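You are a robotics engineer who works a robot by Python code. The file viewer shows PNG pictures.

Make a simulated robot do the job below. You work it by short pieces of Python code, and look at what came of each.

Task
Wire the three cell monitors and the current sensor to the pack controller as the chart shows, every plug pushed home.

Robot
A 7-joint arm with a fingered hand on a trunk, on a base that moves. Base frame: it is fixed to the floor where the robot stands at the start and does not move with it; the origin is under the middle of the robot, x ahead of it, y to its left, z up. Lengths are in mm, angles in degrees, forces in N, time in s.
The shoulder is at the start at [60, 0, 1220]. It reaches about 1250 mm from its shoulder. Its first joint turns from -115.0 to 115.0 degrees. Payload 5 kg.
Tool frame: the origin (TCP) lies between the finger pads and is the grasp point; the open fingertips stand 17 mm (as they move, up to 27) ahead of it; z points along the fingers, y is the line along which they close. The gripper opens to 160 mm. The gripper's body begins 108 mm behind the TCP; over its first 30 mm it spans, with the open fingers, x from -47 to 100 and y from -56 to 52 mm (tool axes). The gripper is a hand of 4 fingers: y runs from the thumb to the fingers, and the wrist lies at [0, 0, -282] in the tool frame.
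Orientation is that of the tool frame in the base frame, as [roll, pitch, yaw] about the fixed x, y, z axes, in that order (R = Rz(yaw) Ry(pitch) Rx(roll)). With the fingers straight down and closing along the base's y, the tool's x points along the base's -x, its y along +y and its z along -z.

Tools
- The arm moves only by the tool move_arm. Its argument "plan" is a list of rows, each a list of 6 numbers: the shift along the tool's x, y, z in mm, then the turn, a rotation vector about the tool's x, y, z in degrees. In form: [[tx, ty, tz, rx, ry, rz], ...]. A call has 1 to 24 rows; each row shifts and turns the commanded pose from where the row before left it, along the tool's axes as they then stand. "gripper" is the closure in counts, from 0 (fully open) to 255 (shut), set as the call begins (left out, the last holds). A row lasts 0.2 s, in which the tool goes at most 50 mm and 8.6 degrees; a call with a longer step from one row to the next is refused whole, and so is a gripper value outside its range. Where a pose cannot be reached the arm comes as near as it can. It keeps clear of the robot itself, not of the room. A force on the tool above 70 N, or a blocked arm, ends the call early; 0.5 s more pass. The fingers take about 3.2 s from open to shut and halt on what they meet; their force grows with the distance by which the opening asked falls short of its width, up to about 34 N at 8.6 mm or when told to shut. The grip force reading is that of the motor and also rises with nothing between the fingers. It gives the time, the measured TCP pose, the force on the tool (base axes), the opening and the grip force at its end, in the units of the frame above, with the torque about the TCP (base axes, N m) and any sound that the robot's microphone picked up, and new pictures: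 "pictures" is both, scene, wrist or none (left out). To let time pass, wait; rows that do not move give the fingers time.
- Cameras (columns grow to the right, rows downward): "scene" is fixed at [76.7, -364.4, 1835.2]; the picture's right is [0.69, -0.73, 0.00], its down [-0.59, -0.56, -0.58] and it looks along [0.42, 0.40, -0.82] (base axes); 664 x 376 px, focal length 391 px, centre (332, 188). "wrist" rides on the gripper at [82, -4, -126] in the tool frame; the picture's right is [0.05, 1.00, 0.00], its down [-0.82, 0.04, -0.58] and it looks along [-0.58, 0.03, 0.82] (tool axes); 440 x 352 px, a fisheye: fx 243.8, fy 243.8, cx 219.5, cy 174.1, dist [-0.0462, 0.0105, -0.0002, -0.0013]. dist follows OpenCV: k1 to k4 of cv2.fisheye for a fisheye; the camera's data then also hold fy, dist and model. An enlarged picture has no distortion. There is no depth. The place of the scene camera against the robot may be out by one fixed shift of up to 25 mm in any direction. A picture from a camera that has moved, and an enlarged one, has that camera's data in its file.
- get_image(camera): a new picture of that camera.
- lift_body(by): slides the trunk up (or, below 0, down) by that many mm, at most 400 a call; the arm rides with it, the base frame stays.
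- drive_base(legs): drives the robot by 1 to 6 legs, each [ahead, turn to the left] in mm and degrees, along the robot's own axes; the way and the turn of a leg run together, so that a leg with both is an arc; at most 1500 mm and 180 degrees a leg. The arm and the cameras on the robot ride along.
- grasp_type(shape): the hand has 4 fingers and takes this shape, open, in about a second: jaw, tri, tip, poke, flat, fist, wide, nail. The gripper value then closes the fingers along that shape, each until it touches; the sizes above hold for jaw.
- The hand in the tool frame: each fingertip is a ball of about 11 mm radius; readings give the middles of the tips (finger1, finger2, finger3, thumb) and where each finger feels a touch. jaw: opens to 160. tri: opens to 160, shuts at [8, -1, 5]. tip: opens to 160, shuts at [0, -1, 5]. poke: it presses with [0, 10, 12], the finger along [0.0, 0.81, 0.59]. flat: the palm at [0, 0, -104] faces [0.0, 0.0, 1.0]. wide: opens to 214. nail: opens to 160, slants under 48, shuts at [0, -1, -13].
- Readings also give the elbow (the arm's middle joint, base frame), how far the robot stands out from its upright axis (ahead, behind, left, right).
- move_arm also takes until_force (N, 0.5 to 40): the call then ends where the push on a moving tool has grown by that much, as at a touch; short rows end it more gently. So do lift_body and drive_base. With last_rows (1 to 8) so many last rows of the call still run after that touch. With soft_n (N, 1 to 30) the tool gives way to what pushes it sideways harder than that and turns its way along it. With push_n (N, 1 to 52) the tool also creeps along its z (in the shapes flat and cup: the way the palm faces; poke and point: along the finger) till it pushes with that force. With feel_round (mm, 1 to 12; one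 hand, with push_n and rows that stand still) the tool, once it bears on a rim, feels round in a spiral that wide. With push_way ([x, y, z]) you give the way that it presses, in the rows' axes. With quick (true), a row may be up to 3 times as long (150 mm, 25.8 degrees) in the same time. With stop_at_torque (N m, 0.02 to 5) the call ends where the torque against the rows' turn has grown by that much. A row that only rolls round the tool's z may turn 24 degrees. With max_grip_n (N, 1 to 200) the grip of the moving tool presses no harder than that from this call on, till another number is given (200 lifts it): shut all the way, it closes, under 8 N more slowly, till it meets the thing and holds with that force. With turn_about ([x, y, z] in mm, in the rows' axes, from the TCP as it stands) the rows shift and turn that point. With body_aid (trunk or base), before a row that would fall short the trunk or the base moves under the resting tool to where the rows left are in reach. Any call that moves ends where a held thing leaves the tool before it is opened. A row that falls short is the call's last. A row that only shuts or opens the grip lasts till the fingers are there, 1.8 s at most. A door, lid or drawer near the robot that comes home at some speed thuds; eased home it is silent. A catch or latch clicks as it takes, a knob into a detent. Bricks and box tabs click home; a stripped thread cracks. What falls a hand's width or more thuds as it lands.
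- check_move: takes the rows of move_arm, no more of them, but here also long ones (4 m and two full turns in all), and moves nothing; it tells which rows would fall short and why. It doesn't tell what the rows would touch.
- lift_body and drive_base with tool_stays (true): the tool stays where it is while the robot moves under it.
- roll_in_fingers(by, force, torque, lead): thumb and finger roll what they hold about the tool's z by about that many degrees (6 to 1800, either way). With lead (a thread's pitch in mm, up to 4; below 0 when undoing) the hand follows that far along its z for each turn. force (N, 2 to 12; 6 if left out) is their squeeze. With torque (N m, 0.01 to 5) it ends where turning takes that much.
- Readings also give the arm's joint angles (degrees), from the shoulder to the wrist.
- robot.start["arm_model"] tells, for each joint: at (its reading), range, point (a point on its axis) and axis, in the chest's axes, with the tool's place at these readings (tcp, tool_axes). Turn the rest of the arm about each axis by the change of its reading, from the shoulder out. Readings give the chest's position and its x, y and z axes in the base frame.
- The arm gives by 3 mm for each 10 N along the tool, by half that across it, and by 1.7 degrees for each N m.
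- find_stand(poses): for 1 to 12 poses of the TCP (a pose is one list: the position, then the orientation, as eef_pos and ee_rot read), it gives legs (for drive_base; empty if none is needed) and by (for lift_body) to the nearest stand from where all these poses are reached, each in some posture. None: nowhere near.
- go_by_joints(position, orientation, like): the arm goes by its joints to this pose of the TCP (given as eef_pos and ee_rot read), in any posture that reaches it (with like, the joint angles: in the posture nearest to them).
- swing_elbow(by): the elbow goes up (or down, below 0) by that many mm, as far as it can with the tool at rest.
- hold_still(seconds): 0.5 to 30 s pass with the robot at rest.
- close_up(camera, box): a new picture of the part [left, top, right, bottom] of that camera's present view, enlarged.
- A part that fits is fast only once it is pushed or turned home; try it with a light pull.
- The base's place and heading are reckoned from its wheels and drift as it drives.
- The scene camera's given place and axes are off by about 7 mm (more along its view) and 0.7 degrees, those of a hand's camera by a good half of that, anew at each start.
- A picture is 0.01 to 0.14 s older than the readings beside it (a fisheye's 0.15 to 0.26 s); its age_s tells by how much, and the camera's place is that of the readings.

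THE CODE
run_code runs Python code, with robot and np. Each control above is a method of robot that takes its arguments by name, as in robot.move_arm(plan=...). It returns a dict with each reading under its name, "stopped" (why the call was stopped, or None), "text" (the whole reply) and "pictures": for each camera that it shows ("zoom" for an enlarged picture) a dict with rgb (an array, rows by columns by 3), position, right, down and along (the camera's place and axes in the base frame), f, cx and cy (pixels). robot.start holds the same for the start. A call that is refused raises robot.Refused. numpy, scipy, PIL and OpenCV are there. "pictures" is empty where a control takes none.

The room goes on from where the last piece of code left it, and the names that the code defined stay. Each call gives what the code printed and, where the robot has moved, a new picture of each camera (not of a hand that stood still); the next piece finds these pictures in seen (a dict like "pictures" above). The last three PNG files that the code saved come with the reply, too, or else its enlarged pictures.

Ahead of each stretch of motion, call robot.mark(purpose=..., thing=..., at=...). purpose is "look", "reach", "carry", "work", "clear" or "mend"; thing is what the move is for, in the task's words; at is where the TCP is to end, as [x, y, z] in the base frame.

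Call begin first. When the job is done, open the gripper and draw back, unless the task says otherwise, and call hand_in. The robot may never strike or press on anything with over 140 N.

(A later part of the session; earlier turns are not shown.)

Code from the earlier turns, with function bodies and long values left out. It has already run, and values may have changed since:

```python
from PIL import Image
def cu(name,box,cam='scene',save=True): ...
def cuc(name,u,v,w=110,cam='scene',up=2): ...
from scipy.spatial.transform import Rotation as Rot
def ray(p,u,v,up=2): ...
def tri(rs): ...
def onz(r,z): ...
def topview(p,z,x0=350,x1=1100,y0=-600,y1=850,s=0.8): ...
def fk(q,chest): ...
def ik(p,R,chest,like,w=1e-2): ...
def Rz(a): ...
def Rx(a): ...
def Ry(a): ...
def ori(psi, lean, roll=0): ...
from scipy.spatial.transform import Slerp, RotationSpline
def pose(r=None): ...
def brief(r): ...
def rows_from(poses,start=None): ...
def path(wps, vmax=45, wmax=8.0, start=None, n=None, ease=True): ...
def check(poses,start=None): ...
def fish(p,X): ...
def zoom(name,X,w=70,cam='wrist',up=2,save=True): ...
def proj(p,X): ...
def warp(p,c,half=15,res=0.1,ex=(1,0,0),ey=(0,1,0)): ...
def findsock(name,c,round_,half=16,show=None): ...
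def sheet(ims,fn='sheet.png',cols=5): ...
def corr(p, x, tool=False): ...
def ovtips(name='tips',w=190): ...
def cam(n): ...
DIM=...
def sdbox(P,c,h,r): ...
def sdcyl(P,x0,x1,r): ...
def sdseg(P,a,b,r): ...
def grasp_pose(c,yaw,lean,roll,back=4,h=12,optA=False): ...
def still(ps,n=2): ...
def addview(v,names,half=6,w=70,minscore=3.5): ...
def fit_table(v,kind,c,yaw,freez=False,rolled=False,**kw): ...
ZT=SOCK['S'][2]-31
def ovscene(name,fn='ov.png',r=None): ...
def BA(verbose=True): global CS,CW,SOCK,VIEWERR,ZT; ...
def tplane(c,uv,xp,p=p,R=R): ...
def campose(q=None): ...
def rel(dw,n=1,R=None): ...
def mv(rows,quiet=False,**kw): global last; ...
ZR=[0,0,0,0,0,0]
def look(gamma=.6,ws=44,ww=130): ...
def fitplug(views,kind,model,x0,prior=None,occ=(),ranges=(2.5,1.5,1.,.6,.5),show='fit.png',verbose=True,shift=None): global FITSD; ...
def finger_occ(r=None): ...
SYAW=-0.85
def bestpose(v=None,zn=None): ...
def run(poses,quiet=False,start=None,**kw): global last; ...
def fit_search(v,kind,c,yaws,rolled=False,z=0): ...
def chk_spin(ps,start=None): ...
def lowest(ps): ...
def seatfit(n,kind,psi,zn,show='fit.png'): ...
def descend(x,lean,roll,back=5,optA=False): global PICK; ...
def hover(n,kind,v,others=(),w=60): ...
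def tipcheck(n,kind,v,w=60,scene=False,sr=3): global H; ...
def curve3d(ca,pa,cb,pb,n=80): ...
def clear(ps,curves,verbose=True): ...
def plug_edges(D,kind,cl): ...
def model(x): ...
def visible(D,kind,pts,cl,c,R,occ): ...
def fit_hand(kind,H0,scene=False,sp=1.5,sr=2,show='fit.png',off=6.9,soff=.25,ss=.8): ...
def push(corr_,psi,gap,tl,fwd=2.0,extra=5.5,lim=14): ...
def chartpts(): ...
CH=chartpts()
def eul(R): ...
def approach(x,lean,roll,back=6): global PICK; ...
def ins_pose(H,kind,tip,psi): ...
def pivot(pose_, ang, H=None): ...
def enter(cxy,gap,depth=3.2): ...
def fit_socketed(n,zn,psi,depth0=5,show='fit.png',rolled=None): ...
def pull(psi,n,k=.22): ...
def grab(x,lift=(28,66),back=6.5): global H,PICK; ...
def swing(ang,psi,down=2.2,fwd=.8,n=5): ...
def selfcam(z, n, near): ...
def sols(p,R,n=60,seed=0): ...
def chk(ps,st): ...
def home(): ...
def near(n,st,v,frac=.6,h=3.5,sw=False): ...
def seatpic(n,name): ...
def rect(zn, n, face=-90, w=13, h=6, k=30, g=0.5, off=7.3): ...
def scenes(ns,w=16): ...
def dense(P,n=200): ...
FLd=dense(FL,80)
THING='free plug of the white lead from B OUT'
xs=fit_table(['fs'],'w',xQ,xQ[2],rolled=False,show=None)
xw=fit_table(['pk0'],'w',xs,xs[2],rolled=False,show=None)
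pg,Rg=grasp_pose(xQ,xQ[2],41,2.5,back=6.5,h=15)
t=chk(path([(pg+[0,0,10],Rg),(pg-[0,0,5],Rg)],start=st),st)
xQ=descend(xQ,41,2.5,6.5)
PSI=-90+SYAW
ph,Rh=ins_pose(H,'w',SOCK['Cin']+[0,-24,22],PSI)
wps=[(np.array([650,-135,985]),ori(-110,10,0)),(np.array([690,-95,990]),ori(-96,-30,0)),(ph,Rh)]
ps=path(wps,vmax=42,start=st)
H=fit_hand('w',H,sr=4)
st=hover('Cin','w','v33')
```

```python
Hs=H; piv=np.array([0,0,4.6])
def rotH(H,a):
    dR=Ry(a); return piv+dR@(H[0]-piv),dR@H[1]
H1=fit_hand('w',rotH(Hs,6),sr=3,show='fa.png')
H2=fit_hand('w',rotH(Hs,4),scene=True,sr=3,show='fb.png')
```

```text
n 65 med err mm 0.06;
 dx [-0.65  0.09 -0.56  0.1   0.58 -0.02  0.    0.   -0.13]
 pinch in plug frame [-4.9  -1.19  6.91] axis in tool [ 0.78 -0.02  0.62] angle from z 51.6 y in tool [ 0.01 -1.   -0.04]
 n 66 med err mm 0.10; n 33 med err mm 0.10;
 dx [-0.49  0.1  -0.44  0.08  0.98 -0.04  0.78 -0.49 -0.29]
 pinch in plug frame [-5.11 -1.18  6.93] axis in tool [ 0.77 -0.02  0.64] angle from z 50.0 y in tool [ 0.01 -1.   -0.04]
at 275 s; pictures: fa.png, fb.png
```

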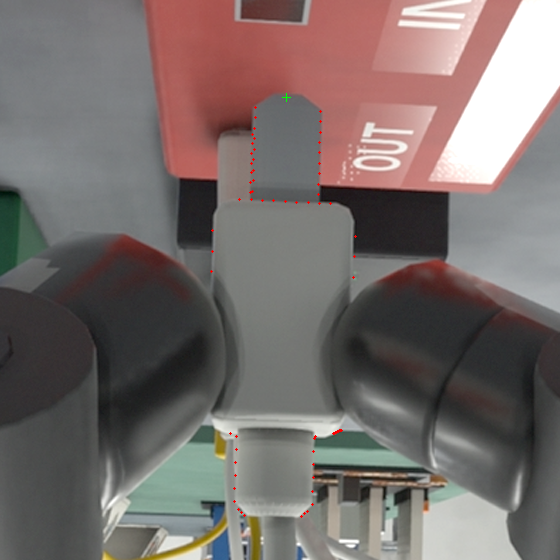

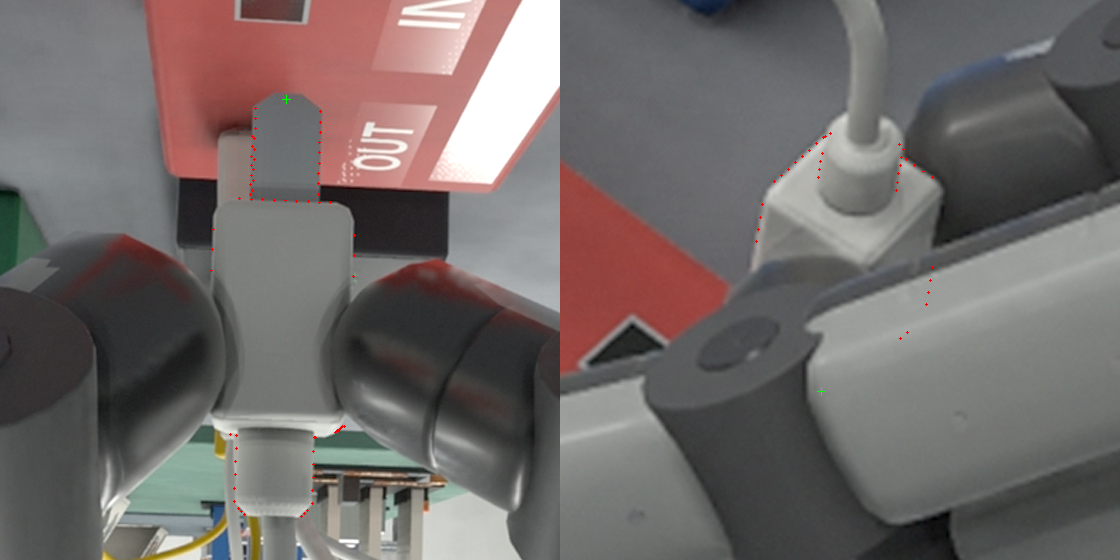

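```python
H=H1
tip=near('Cin',st,'v34',frac=.65)
```

```text
every row is in reach
{'stopped': None, 'time': 276.4, 'eef_pos': [692.1, -33.0, 932.2], 'ee_rot': [178.5, 49.8, -89.9], 'ft_force': [0.5, 1.1, -0.4], 'moment': [0.0, 0.03, 0.01], 'width': 11.8, 'gripper_force': 6.7, 'fingertips': [[30.2, 103.3, 2.1], [-0.1, 15.1, 6.6], [-29.6, 94.9, 5.0], [-0.1, -19.9, 4.1]], 'joint angles': [-2.0, 81.9, -31.8, 101.2, 86.3, 81.1, 86.9], 'elbow': [680.6, -7.5, 1511.1]}
mean force: [0.24, -0.05, -0.05] | touch: [-, [0.2, 6.9, 5.3], -, [-1.9, -8.7, 5.3]] | joints allow a turn about the tool's z of: [80.0, -260.0]
err [-0.1  0.4 -0. ] [-0.42 -0.09  0.21]
 n 67 med err mm 0.10;
 dx [-0.16 -0.1  -0.22 -0.22  0.26  0.5  -0.    0.    1.14]
 pinch in plug frame [-4.63 -1.3   6.84] axis in tool [ 0.79 -0.01  0.62] angle from z 51.8 y in tool [ 0.01 -1.   -0.04]
 tip rel socket [-0.28 -0.07  3.61] by eef [ 0.41 -0.19  3.12] axis [-0.01 -0.04 -1.  ] plug y [ 1.   -0.01 -0.01]
tmp [692.01 -19.51 894.19] th -0.4 size 10.03 13.84 score 3.2
 tip rel seen socket [ 0.52 -4.14  3.61]
at 276 s; pictures: scene, wrist, fit.png, tip.png
```

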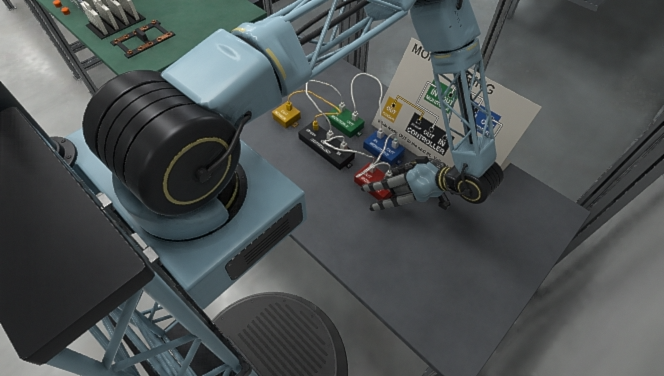

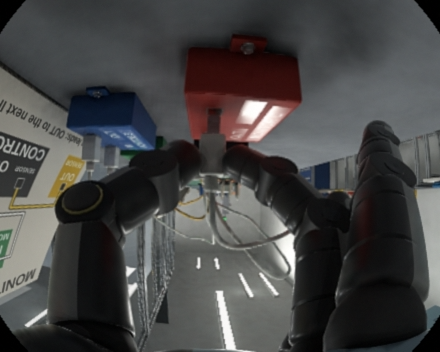

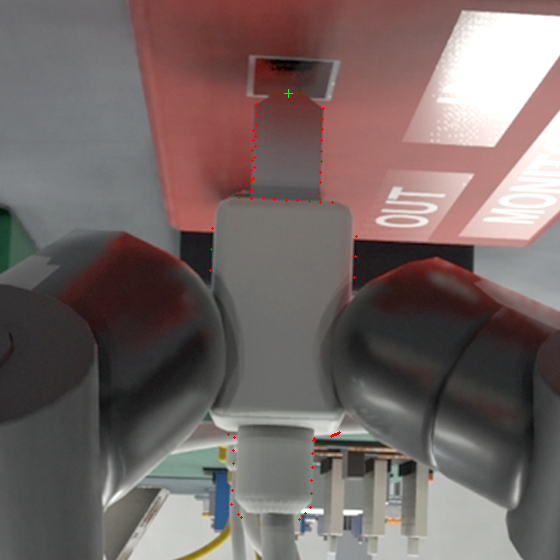

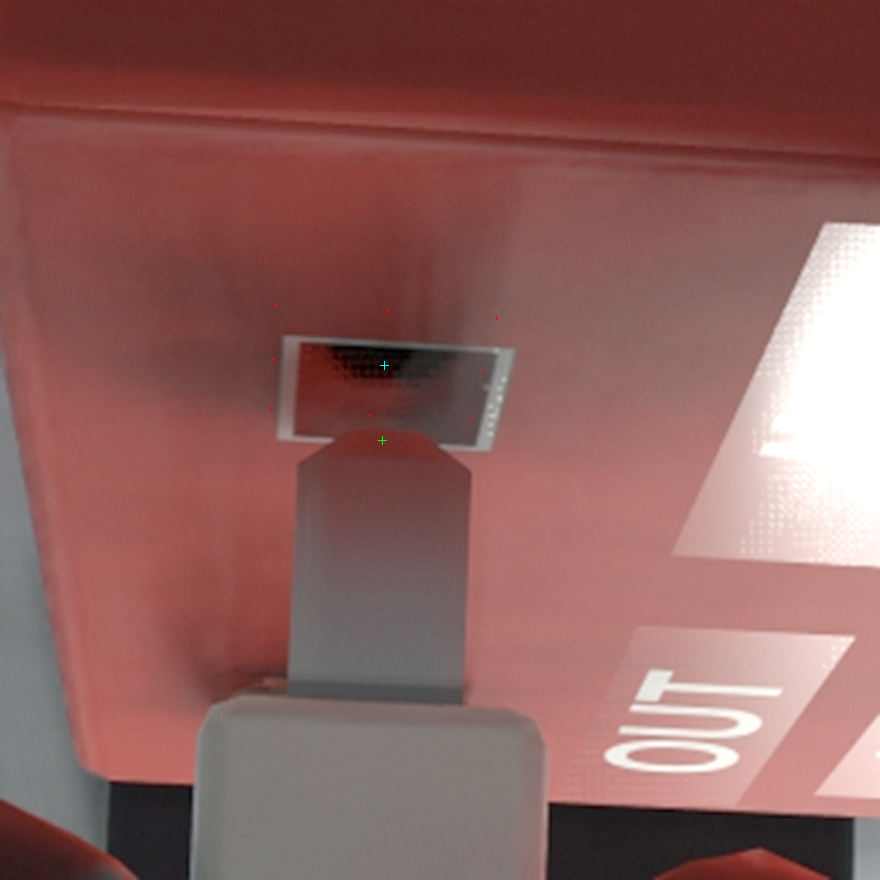

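```python
for n in['Bout','Bin']: zoom('lo3_'+n,SOCK[n]+[-4,-6,3],26,save=False)
robot.mark(purpose='work',thing='white plug into C IN',at=(pose()[0]+[0,0,-17]).tolist())
push([-.5,-.1],PSI,2.6,14,fwd=1.6)
a=seatpic('Cin','k_a'); Image.fromarray(a).resize((880,880),Image.LANCZOS).save('ab.png')
```

```text
{'stopped': "stopped in row 9: the force on the tool changed by as much as was asked; the commanded pose now lies on the row's line, as far along as the tool got", 'time': 278.6, 'eef_pos': [692.5, -36.5, 925.5], 'ee_rot': [178.5, 50.0, -90.0], 'ft_force': [-0.6, -2.0, 3.2], 'moment': [0.04, 0.03, -0.03], 'width': 13.1, 'gripper_force': 20.5, 'fingertips': [[30.2, 103.3, 2.1], [0.4, 14.1, 5.5], [-29.9, 95.3, 4.4], [-0.4, -18.7, 3.1]], 'joint angles': [-1.3, 82.5, -31.3, 100.4, 86.2, 80.9, 86.9], 'elbow': [682.3, -15.4, 1497.8]}
touch: [-, [-0.2, 7.2, 5.2], -, [-0.2, -8.8, 3.6]] | joints allow a turn about the tool's z of: [80.0, -260.0] | stopped in row 9: the force on the tool changed by as much as was asked; the commanded pose now lies on the row's line, as far along as the tool got
moved [ 1.71 -2.63 -6.96]
at 279 s; pictures: scene, wrist, ab.png
```

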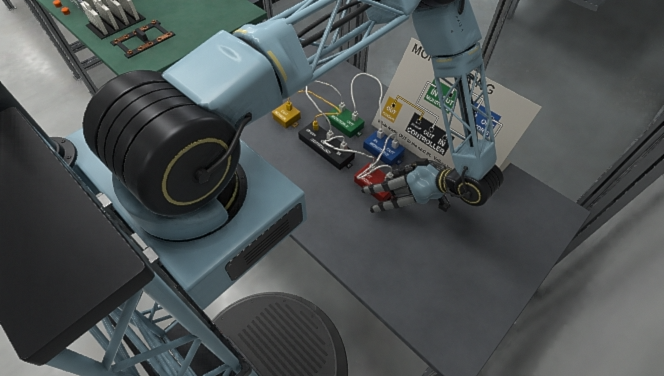

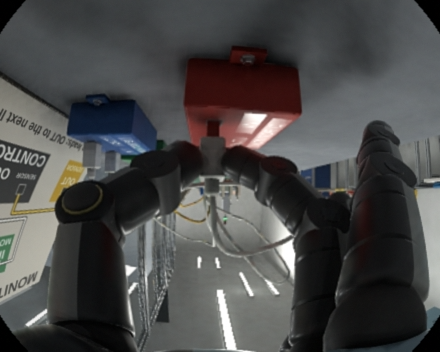

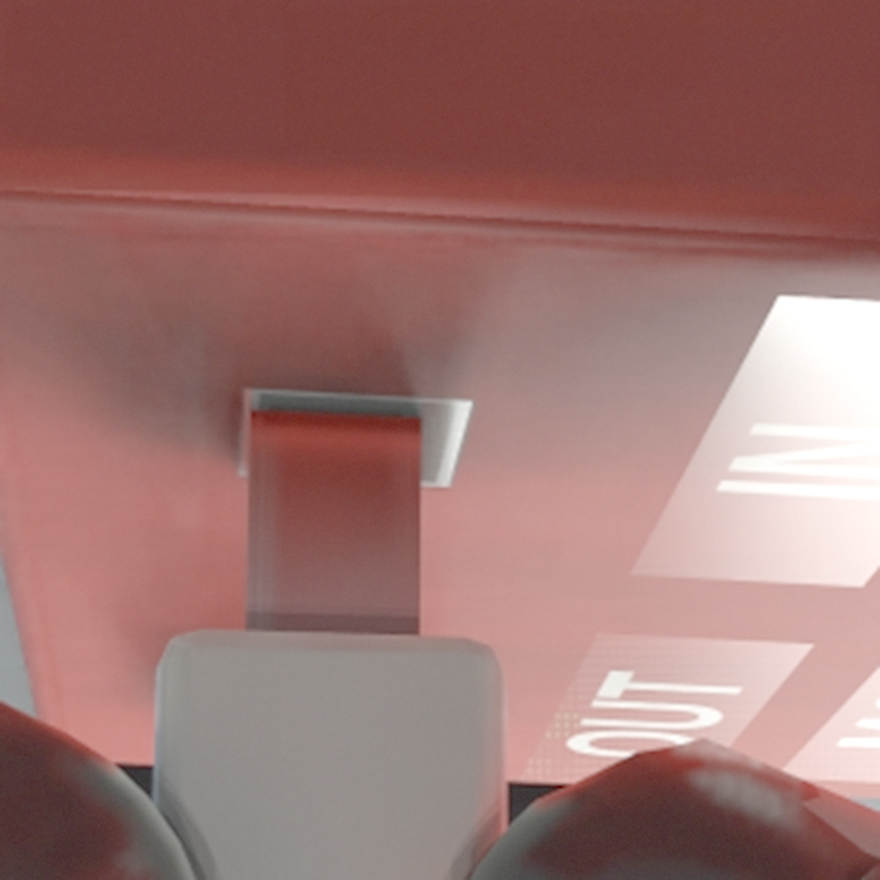

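```python
z=zoom('jam',SOCK['Cin']+[0,0,16],75)
Hn=fit_hand('w',H,sr=4,show='fa.png'); p,R=campose(); D=DIM['w']
print('tip rel',p+R@(Hn[0]+Hn[1]@[D['L']/2+D['tl'],0,0])-SOCK['Cin'],'axis',R@Hn[1][:,0],'y',R@Hn[1][:,1])
z=zoom('sc_tip',SOCK['Cin']+[0,0,14],26,'scene')
```

```text
n 63 med err mm 0.07;
 dx [-1.04  0.23 -0.92  0.44 -5.9  -1.05  0.    0.    0.39]
 pinch in plug frame [-3.24 -1.1   6.89] axis in tool [ 0.72 -0.03  0.7 ] angle from z 45.9 y in tool [ 0.   -1.   -0.04]
tip rel [ 1.75  0.6  -1.14] axis [ 0.01  0.07 -1.  ] y [ 1.   -0.01  0.01]
at 279 s; pictures: jam.png, fa.png, sc_tip.png
```

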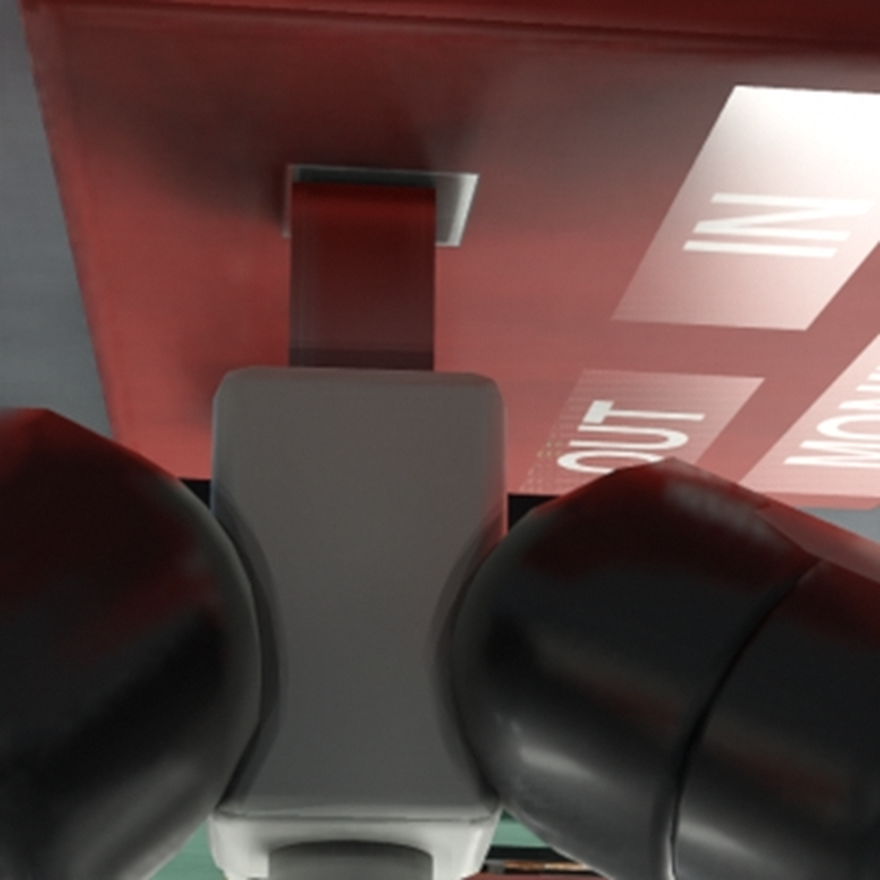

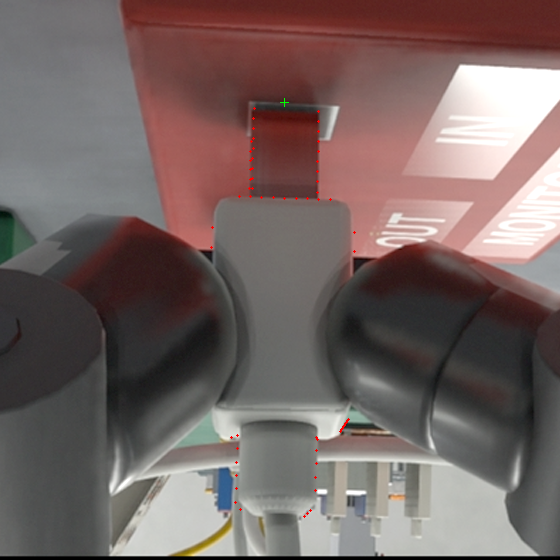

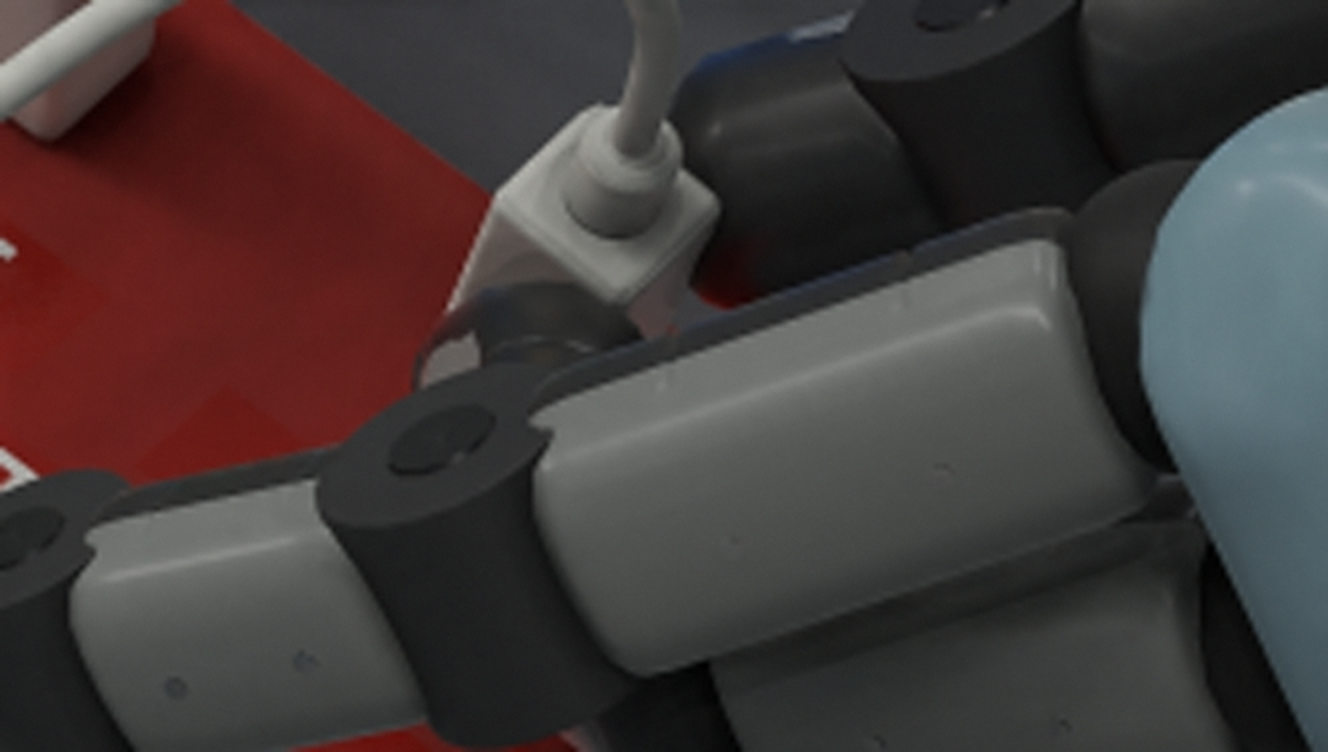

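```python
robot.mark(purpose='mend',thing='white plug caught on the rim of C IN',at=(pose()[0]+[0,0,5]).tolist())
R=campose()[1]; mv(rel([-.5,0,6],2,R)+[ZR]*2)
for a_ in(0,-5,-10):
    Ht=fit_hand('w',rotH(Hn,a_),scene=True,sr=4,show='f%d.png'%-a_)
```

```text
{'stopped': None, 'time': 279.6, 'eef_pos': [692.3, -30.5, 929.7], 'ee_rot': [178.5, 49.9, -89.8], 'ft_force': [-0.2, 0.5, -0.3], 'moment': [0.01, 0.02, -0.06], 'width': 11.6, 'gripper_force': 8.8, 'fingertips': [[29.4, 105.1, 0.9], [0.0, 15.4, 6.8], [-30.0, 94.4, 6.1], [-0.1, -19.3, 4.0]], 'joint angles': [-1.6, 81.8, -31.3, 101.2, 86.1, 80.7, 86.7], 'elbow': [682.7, -6.1, 1509.4]}
mean force: [-0.29, 0.42, -0.15] | touch: [-, [0.0, 6.4, 6.0], -, [-0.1, -9.7, 5.6]] | joints allow a turn about the tool's z of: [80.0, -260.0]
 n 73 med err mm 0.11; n 36 med err mm 0.09;
 dx [ 0.9  -0.04  1.07  1.05 -3.2  -0.12  1.25  0.07 -1.08]
 pinch in plug frame [-4.64 -1.08  6.96] axis in tool [ 0.68 -0.04  0.73] angle from z 42.8 y in tool [ 0.   -1.   -0.06]
 n 73 med err mm 0.09; n 34 med err mm 0.07;
 dx [ 0.93 -0.1   1.08  0.78  1.84 -0.38  1.29  0.01 -1.07]
 pinch in plug frame [-4.67 -1.13  6.95] axis in tool [ 0.68 -0.04  0.73] angle from z 42.8 y in tool [-0.   -1.   -0.06]
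 n 73 med err mm 0.11; n 35 med err mm 0.08;
 dx [ 0.88 -0.05  1.02  1.    7.07 -0.15  1.37 -0.11 -0.89]
 pinch in plug frame [-4.58 -1.09  6.95] axis in tool [ 0.68 -0.04  0.73] angle from z 43.0 y in tool [-0.   -1.   -0.06]
at 280 s; pictures: scene, wrist, f0.png, f5.png, f10.png
```

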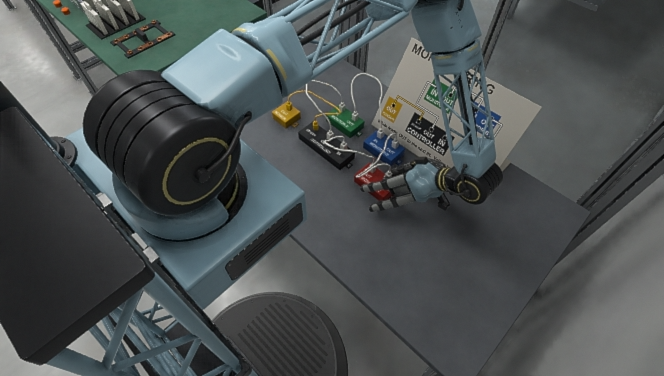

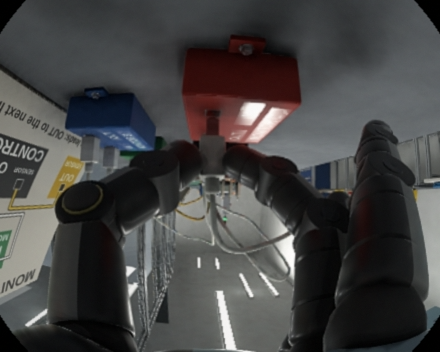

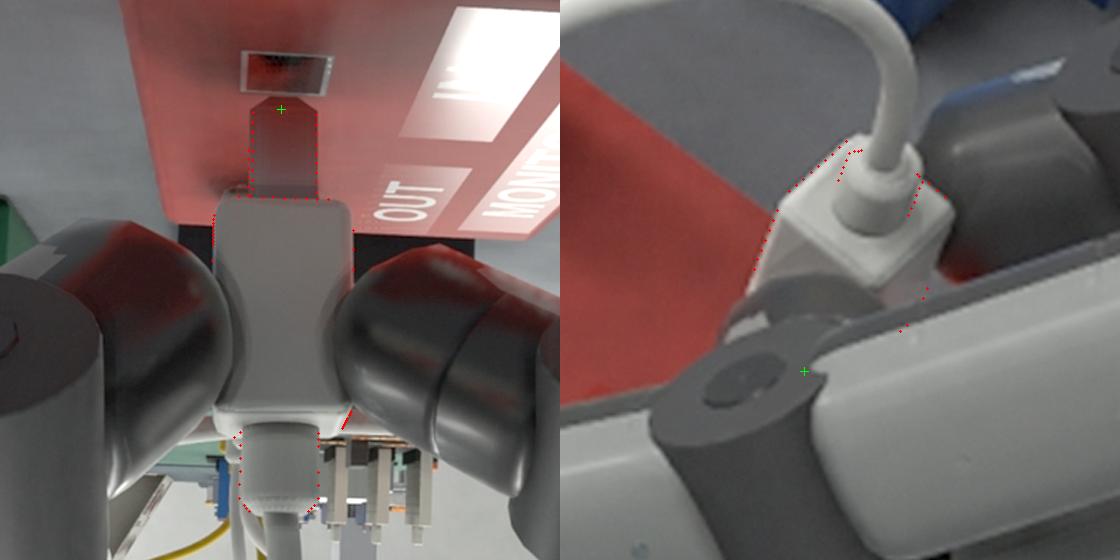

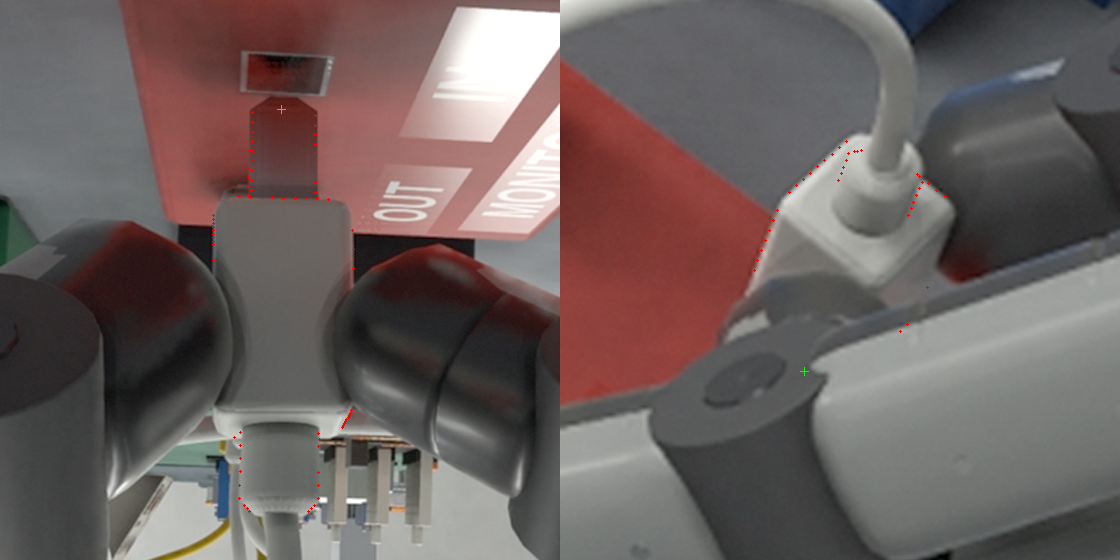

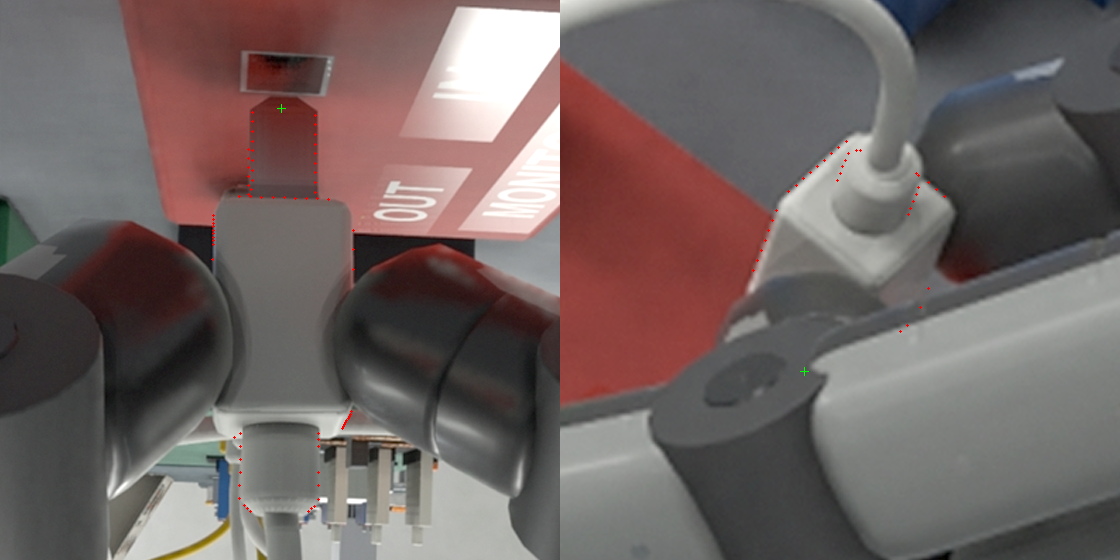

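```python
z=zoom('sc_tip',SOCK['Cin']+[0,-5,36],20,'scene',up=3)
c=cam('sc_tip'); X=SOCK['Cin']+[0,0,30]
for t in(0,4,8,12,16):
    ax=Rx(t)@[0,0,1.]; u=proj(c,np.array([X,X+ax*20])); d=u[1]-u[0]; print(t,ax.round(2),'du/dv',round(d[0]/-d[1],3))
H=Ht; p,R=campose(); print(R@H[1][:,0])
```

```text
0 [0. 0. 1.] du/dv 0.209
4 [ 0.   -0.07  1.  ] du/dv 0.322
8 [ 0.   -0.14  0.99] du/dv 0.454
12 [ 0.   -0.21  0.98] du/dv 0.611
16 [ 0.   -0.28  0.96] du/dv 0.803
[ 0.03  0.12 -0.99]
at 280 s; pictures: sc_tip.png
```

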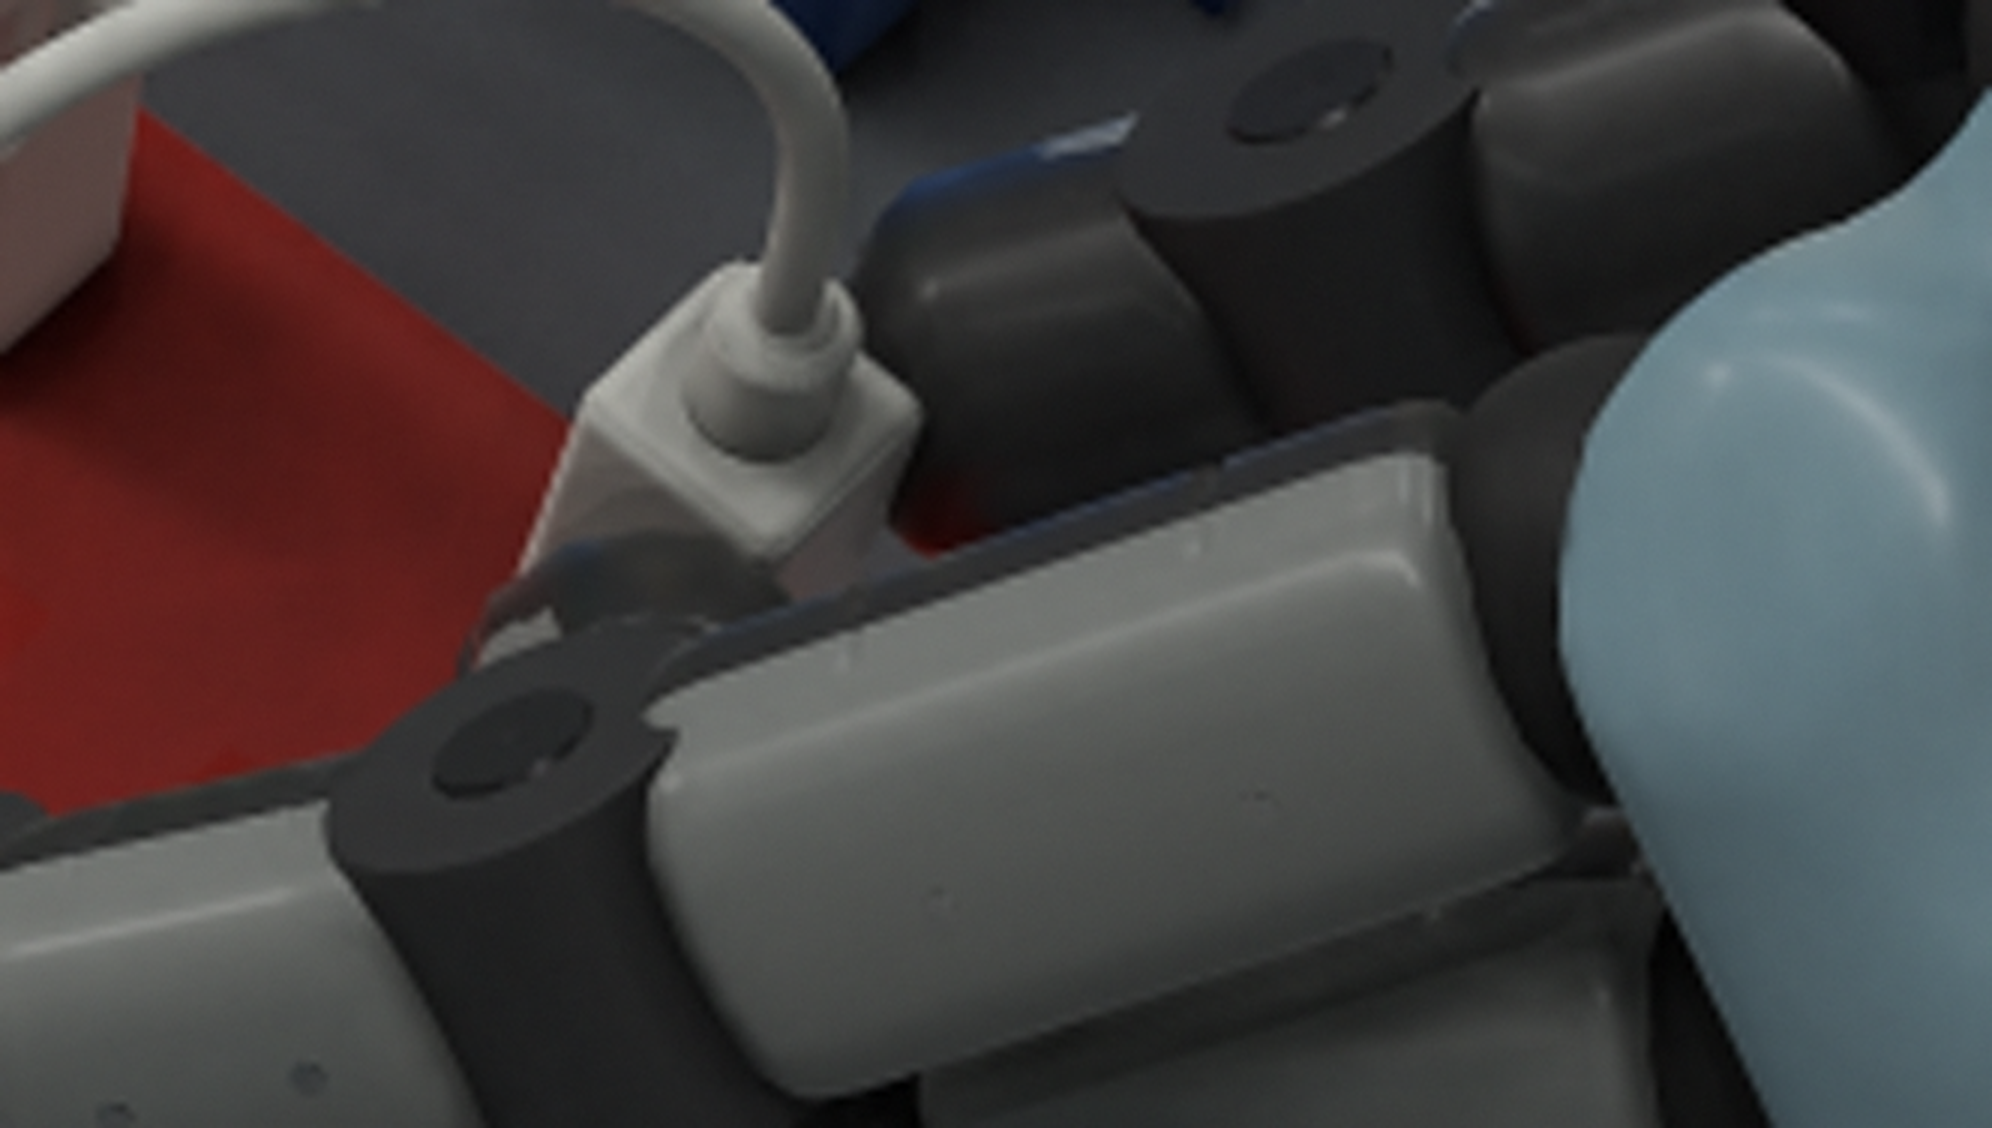

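```python
H=rotH(Ht,.6); st=campose(); D=DIM['w']
pi_,Ri=ins_pose(H,'w',SOCK['Cin']+[.2,-.8,3.5],PSI)
Ri=Slerp([0,1],Rot.from_matrix([st[1],Ri]))(.95).as_matrix(); pi_=SOCK['Cin']+[.2,-.8,3.5]-Ri@(H[0]+H[1]@[D['L']/2+D['tl'],0,0])
print(pi_-st[0],eul(Ri))
run(still(path([(pi_,Ri)],vmax=5,wmax=4,start=st),2),start=st)
tip=tipcheck('Cin','w','v35',sr=.8)
```

```text
[ 0.35 -0.96  2.05] [176.5475364785231, 43.88825609242793, -90.92207142662559]
{'stopped': None, 'time': 280.8, 'eef_pos': [693.3, -33.8, 933.8], 'ee_rot': [176.3, 44.1, -91.2], 'ft_force': [0.4, 0.2, 0.6], 'moment': [0.03, -0.01, 0.01], 'width': 11.7, 'gripper_force': 8.7, 'fingertips': [[29.4, 106.8, -0.5], [0.0, 15.4, 6.8], [-30.0, 94.4, 6.1], [-0.1, -19.3, 4.0]], 'joint angles': [-4.9, 80.0, -33.1, 103.2, 86.1, 76.6, 89.3], 'elbow': [682.0, 15.8, 1521.5]}
mean force: [-0.16, 0.08, -0.06] | touch: [-, [0.2, 7.5, 6.6], -, [0.3, -8.8, 5.5]] | joints allow a turn about the tool's z of: [80.0, -260.0]
err [0.  0.5 1.7] [0.29 0.28 0.04]
 n 74 med err mm 0.11;
 dx [-0.05  0.01 -0.03 -0.22 -0.04 -0.34  0.    0.   -1.01]
 pinch in plug frame [-4.53 -1.09  6.96] axis in tool [ 0.69 -0.05  0.72] angle from z 43.6 y in tool [-0.01 -1.   -0.06]
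 tip rel socket [ 0.04 -0.1   5.29] by eef [1.42 0.29 4.81] axis [-0.    0.01 -1.  ] plug y [ 1.   -0.01 -0.  ]
tmp [693.   -18.91 894.19] th 0.0 size 10.00 13.80 score 3.2
 tip rel seen socket [-0.15 -4.78  5.29]
at 281 s; pictures: scene, wrist, fit.png, tip.png
```

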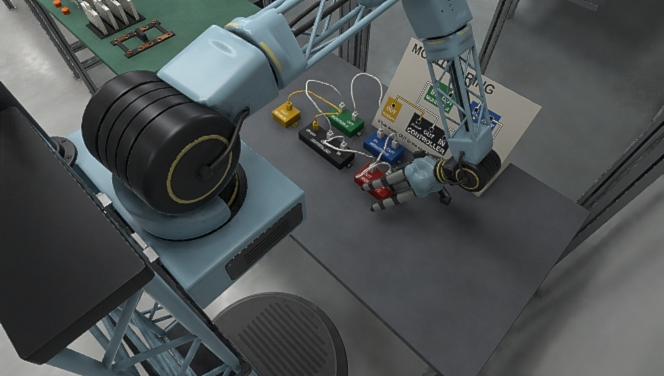

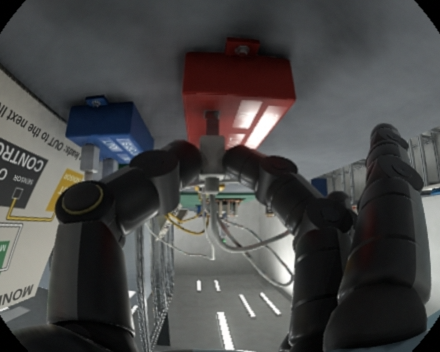

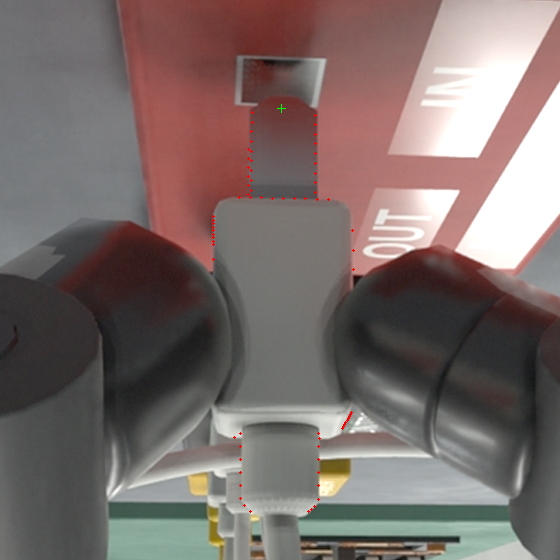

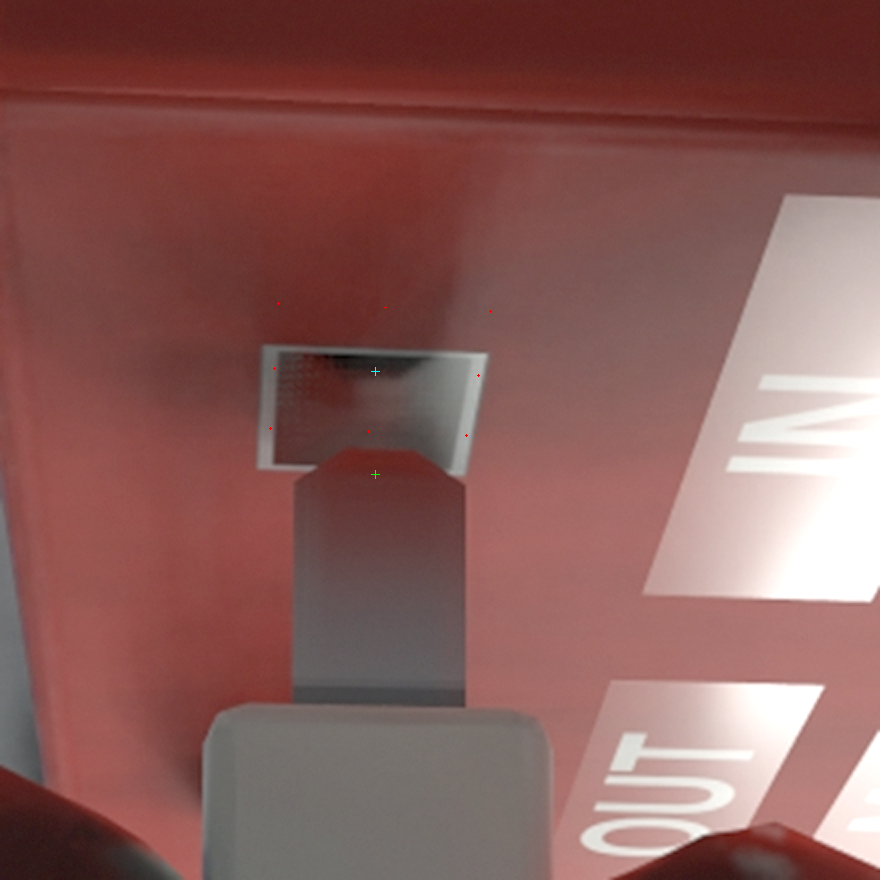

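```python
robot.mark(purpose='work',thing='white plug into C IN',at=(pose()[0]+[0,0,-17]).tolist())
R=campose()[1]; p0=campose()[0]
mv(rel([.1,0,-9],5,R)+[ZR],until_force=5,gripper=255,max_grip_n=16); print('moved',campose()[0]-p0)
z=zoom('ent',SOCK['Cin']+[0,0,10],75)
```

```text
{'stopped': None, 'time': 282.5, 'eef_pos': [691.8, -35.8, 924.9], 'ee_rot': [176.3, 44.1, -91.2], 'ft_force': [0.5, 0.2, 1.2], 'moment': [0.04, 0.0, 0.0], 'width': 11.7, 'gripper_force': 7.1, 'fingertips': [[29.4, 106.8, -0.5], [0.0, 15.4, 6.8], [-29.9, 95.6, 3.4], [-0.1, -19.3, 4.0]], 'joint angles': [-4.9, 80.9, -33.1, 102.5, 86.6, 76.8, 89.2], 'elbow': [682.2, 19.8, 1514.3]}
touch: [-, [-0.1, 6.7, 5.8], -, [-0.4, -8.9, 3.7]] | joints allow a turn about the tool's z of: [80.0, -260.0]
moved [ 0.37 -1.38 -9.78]
at 283 s; pictures: scene, wrist, ent.png
```

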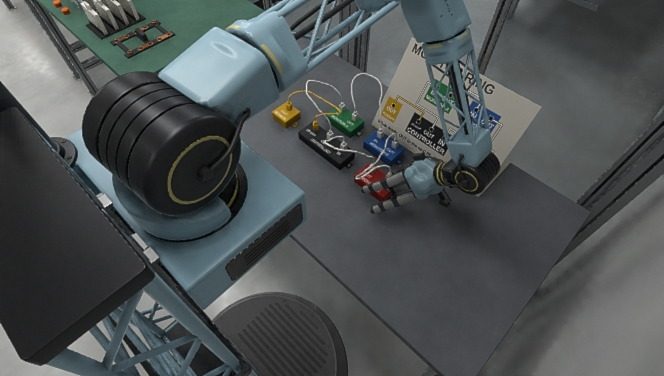

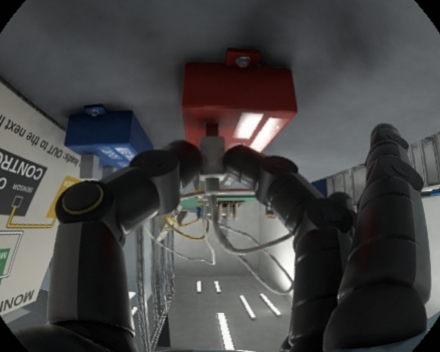

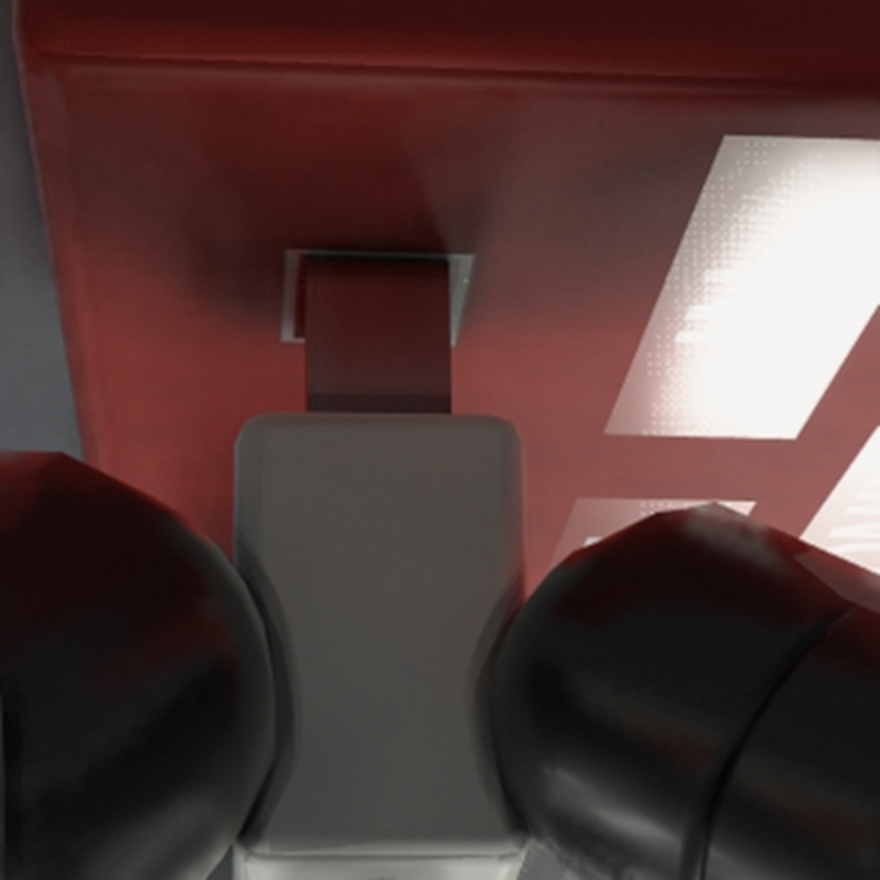

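```python
R=campose()[1]; p0=campose()[0]
mv(rel([0,2.0,-13.5],8,R)+[ZR],until_force=15,gripper=255,max_grip_n=20); print('moved',campose()[0]-p0)
a=seatpic('Cin','k_a'); Image.fromarray(a).resize((880,880),Image.LANCZOS).save('ab.png')
```

```text
{'stopped': None, 'time': 284.5, 'eef_pos': [692.8, -33.3, 914.9], 'ee_rot': [176.3, 44.2, -91.2], 'ft_force': [-0.7, -2.9, 11.8], 'moment': [0.02, -0.02, 0.02], 'width': 12.7, 'gripper_force': 19.8, 'fingertips': [[29.4, 106.8, -0.5], [0.0, 15.4, 6.8], [-29.9, 95.6, 3.4], [-0.4, -17.9, 3.0]], 'joint angles': [-4.6, 81.9, -32.4, 101.5, 87.0, 76.3, 89.2], 'elbow': [682.8, 14.1, 1509.7]}
touch: [-, [0.4, 7.7, 5.1], -, [0.0, -8.0, 3.7]] | joints allow a turn about the tool's z of: [80.0, -260.0] | heard: snap
moved [ -0.67   3.08 -10.86]
at 285 s; pictures: scene, wrist, ab.png
```

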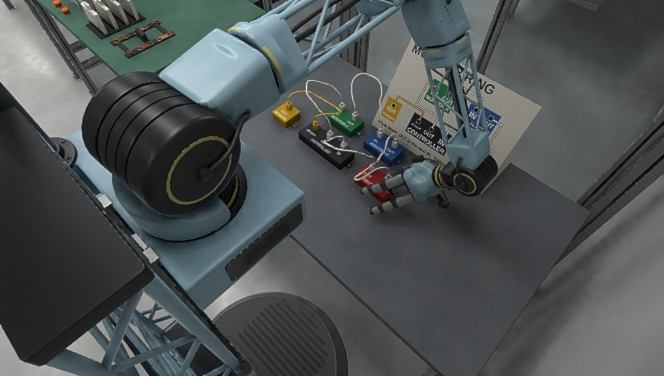

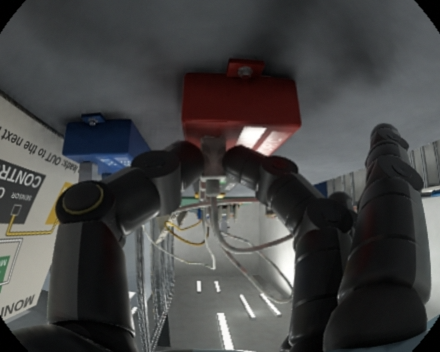

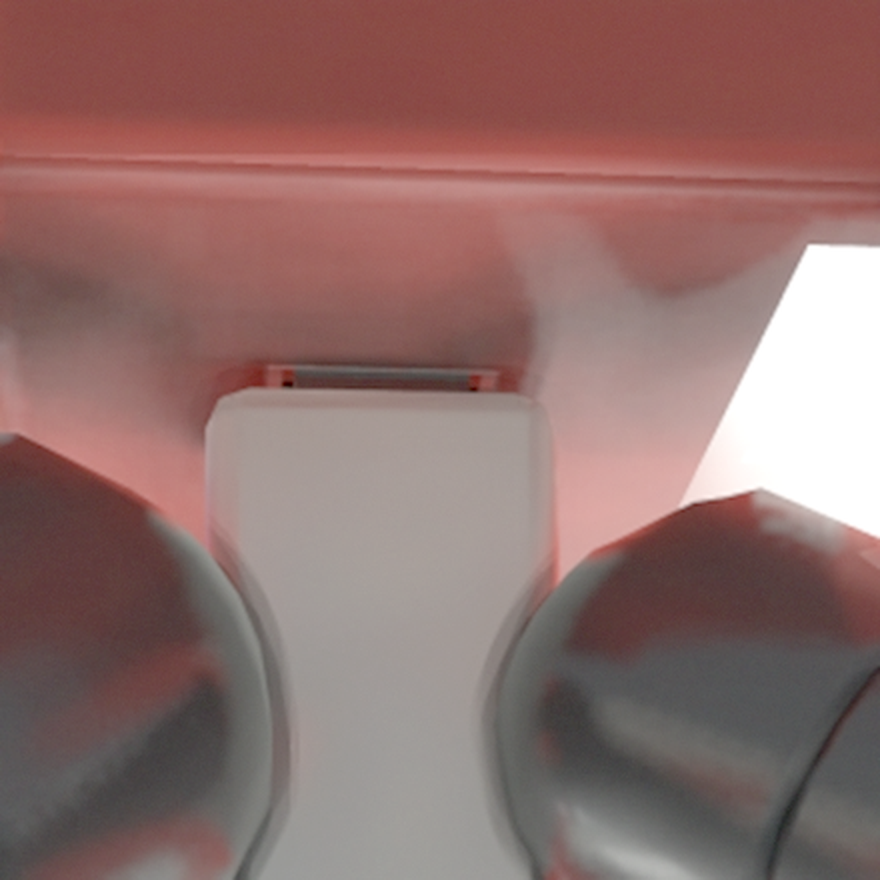

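```python
R=campose()[1]; p0=campose()[0]
mv(rel([-.1,-2.2,-.6],2,R)+[ZR]*2); print('moved',campose()[0]-p0)
b=seatpic('Cin','k_b'); Image.fromarray(np.hstack([a,b])).resize((1760,880),Image.LANCZOS).save('ab.png')
```

```text
{'stopped': None, 'time': 285.4, 'eef_pos': [692.8, -34.0, 913.6], 'ee_rot': [176.2, 44.4, -91.1], 'ft_force': [-0.5, 0.5, 12.3], 'moment': [0.05, 0.02, -0.01], 'width': 12.7, 'gripper_force': 20.0, 'fingertips': [[29.4, 106.8, -0.5], [0.0, 15.4, 6.8], [-29.9, 95.6, 3.4], [-0.4, -17.9, 3.0]], 'joint angles': [-4.4, 81.9, -32.4, 101.4, 86.8, 76.4, 89.2], 'elbow': [683.6, 14.3, 1506.6]}
mean force: [0.23, 1.29, 12.24] | touch: [-, [0.1, 6.7, 4.3], -, [-0.5, -8.9, 4.6]] | joints allow a turn about the tool's z of: [80.0, -260.0]
moved [ 1.27 -2.56  1.98]
at 285 s; pictures: scene, wrist, ab.png
```

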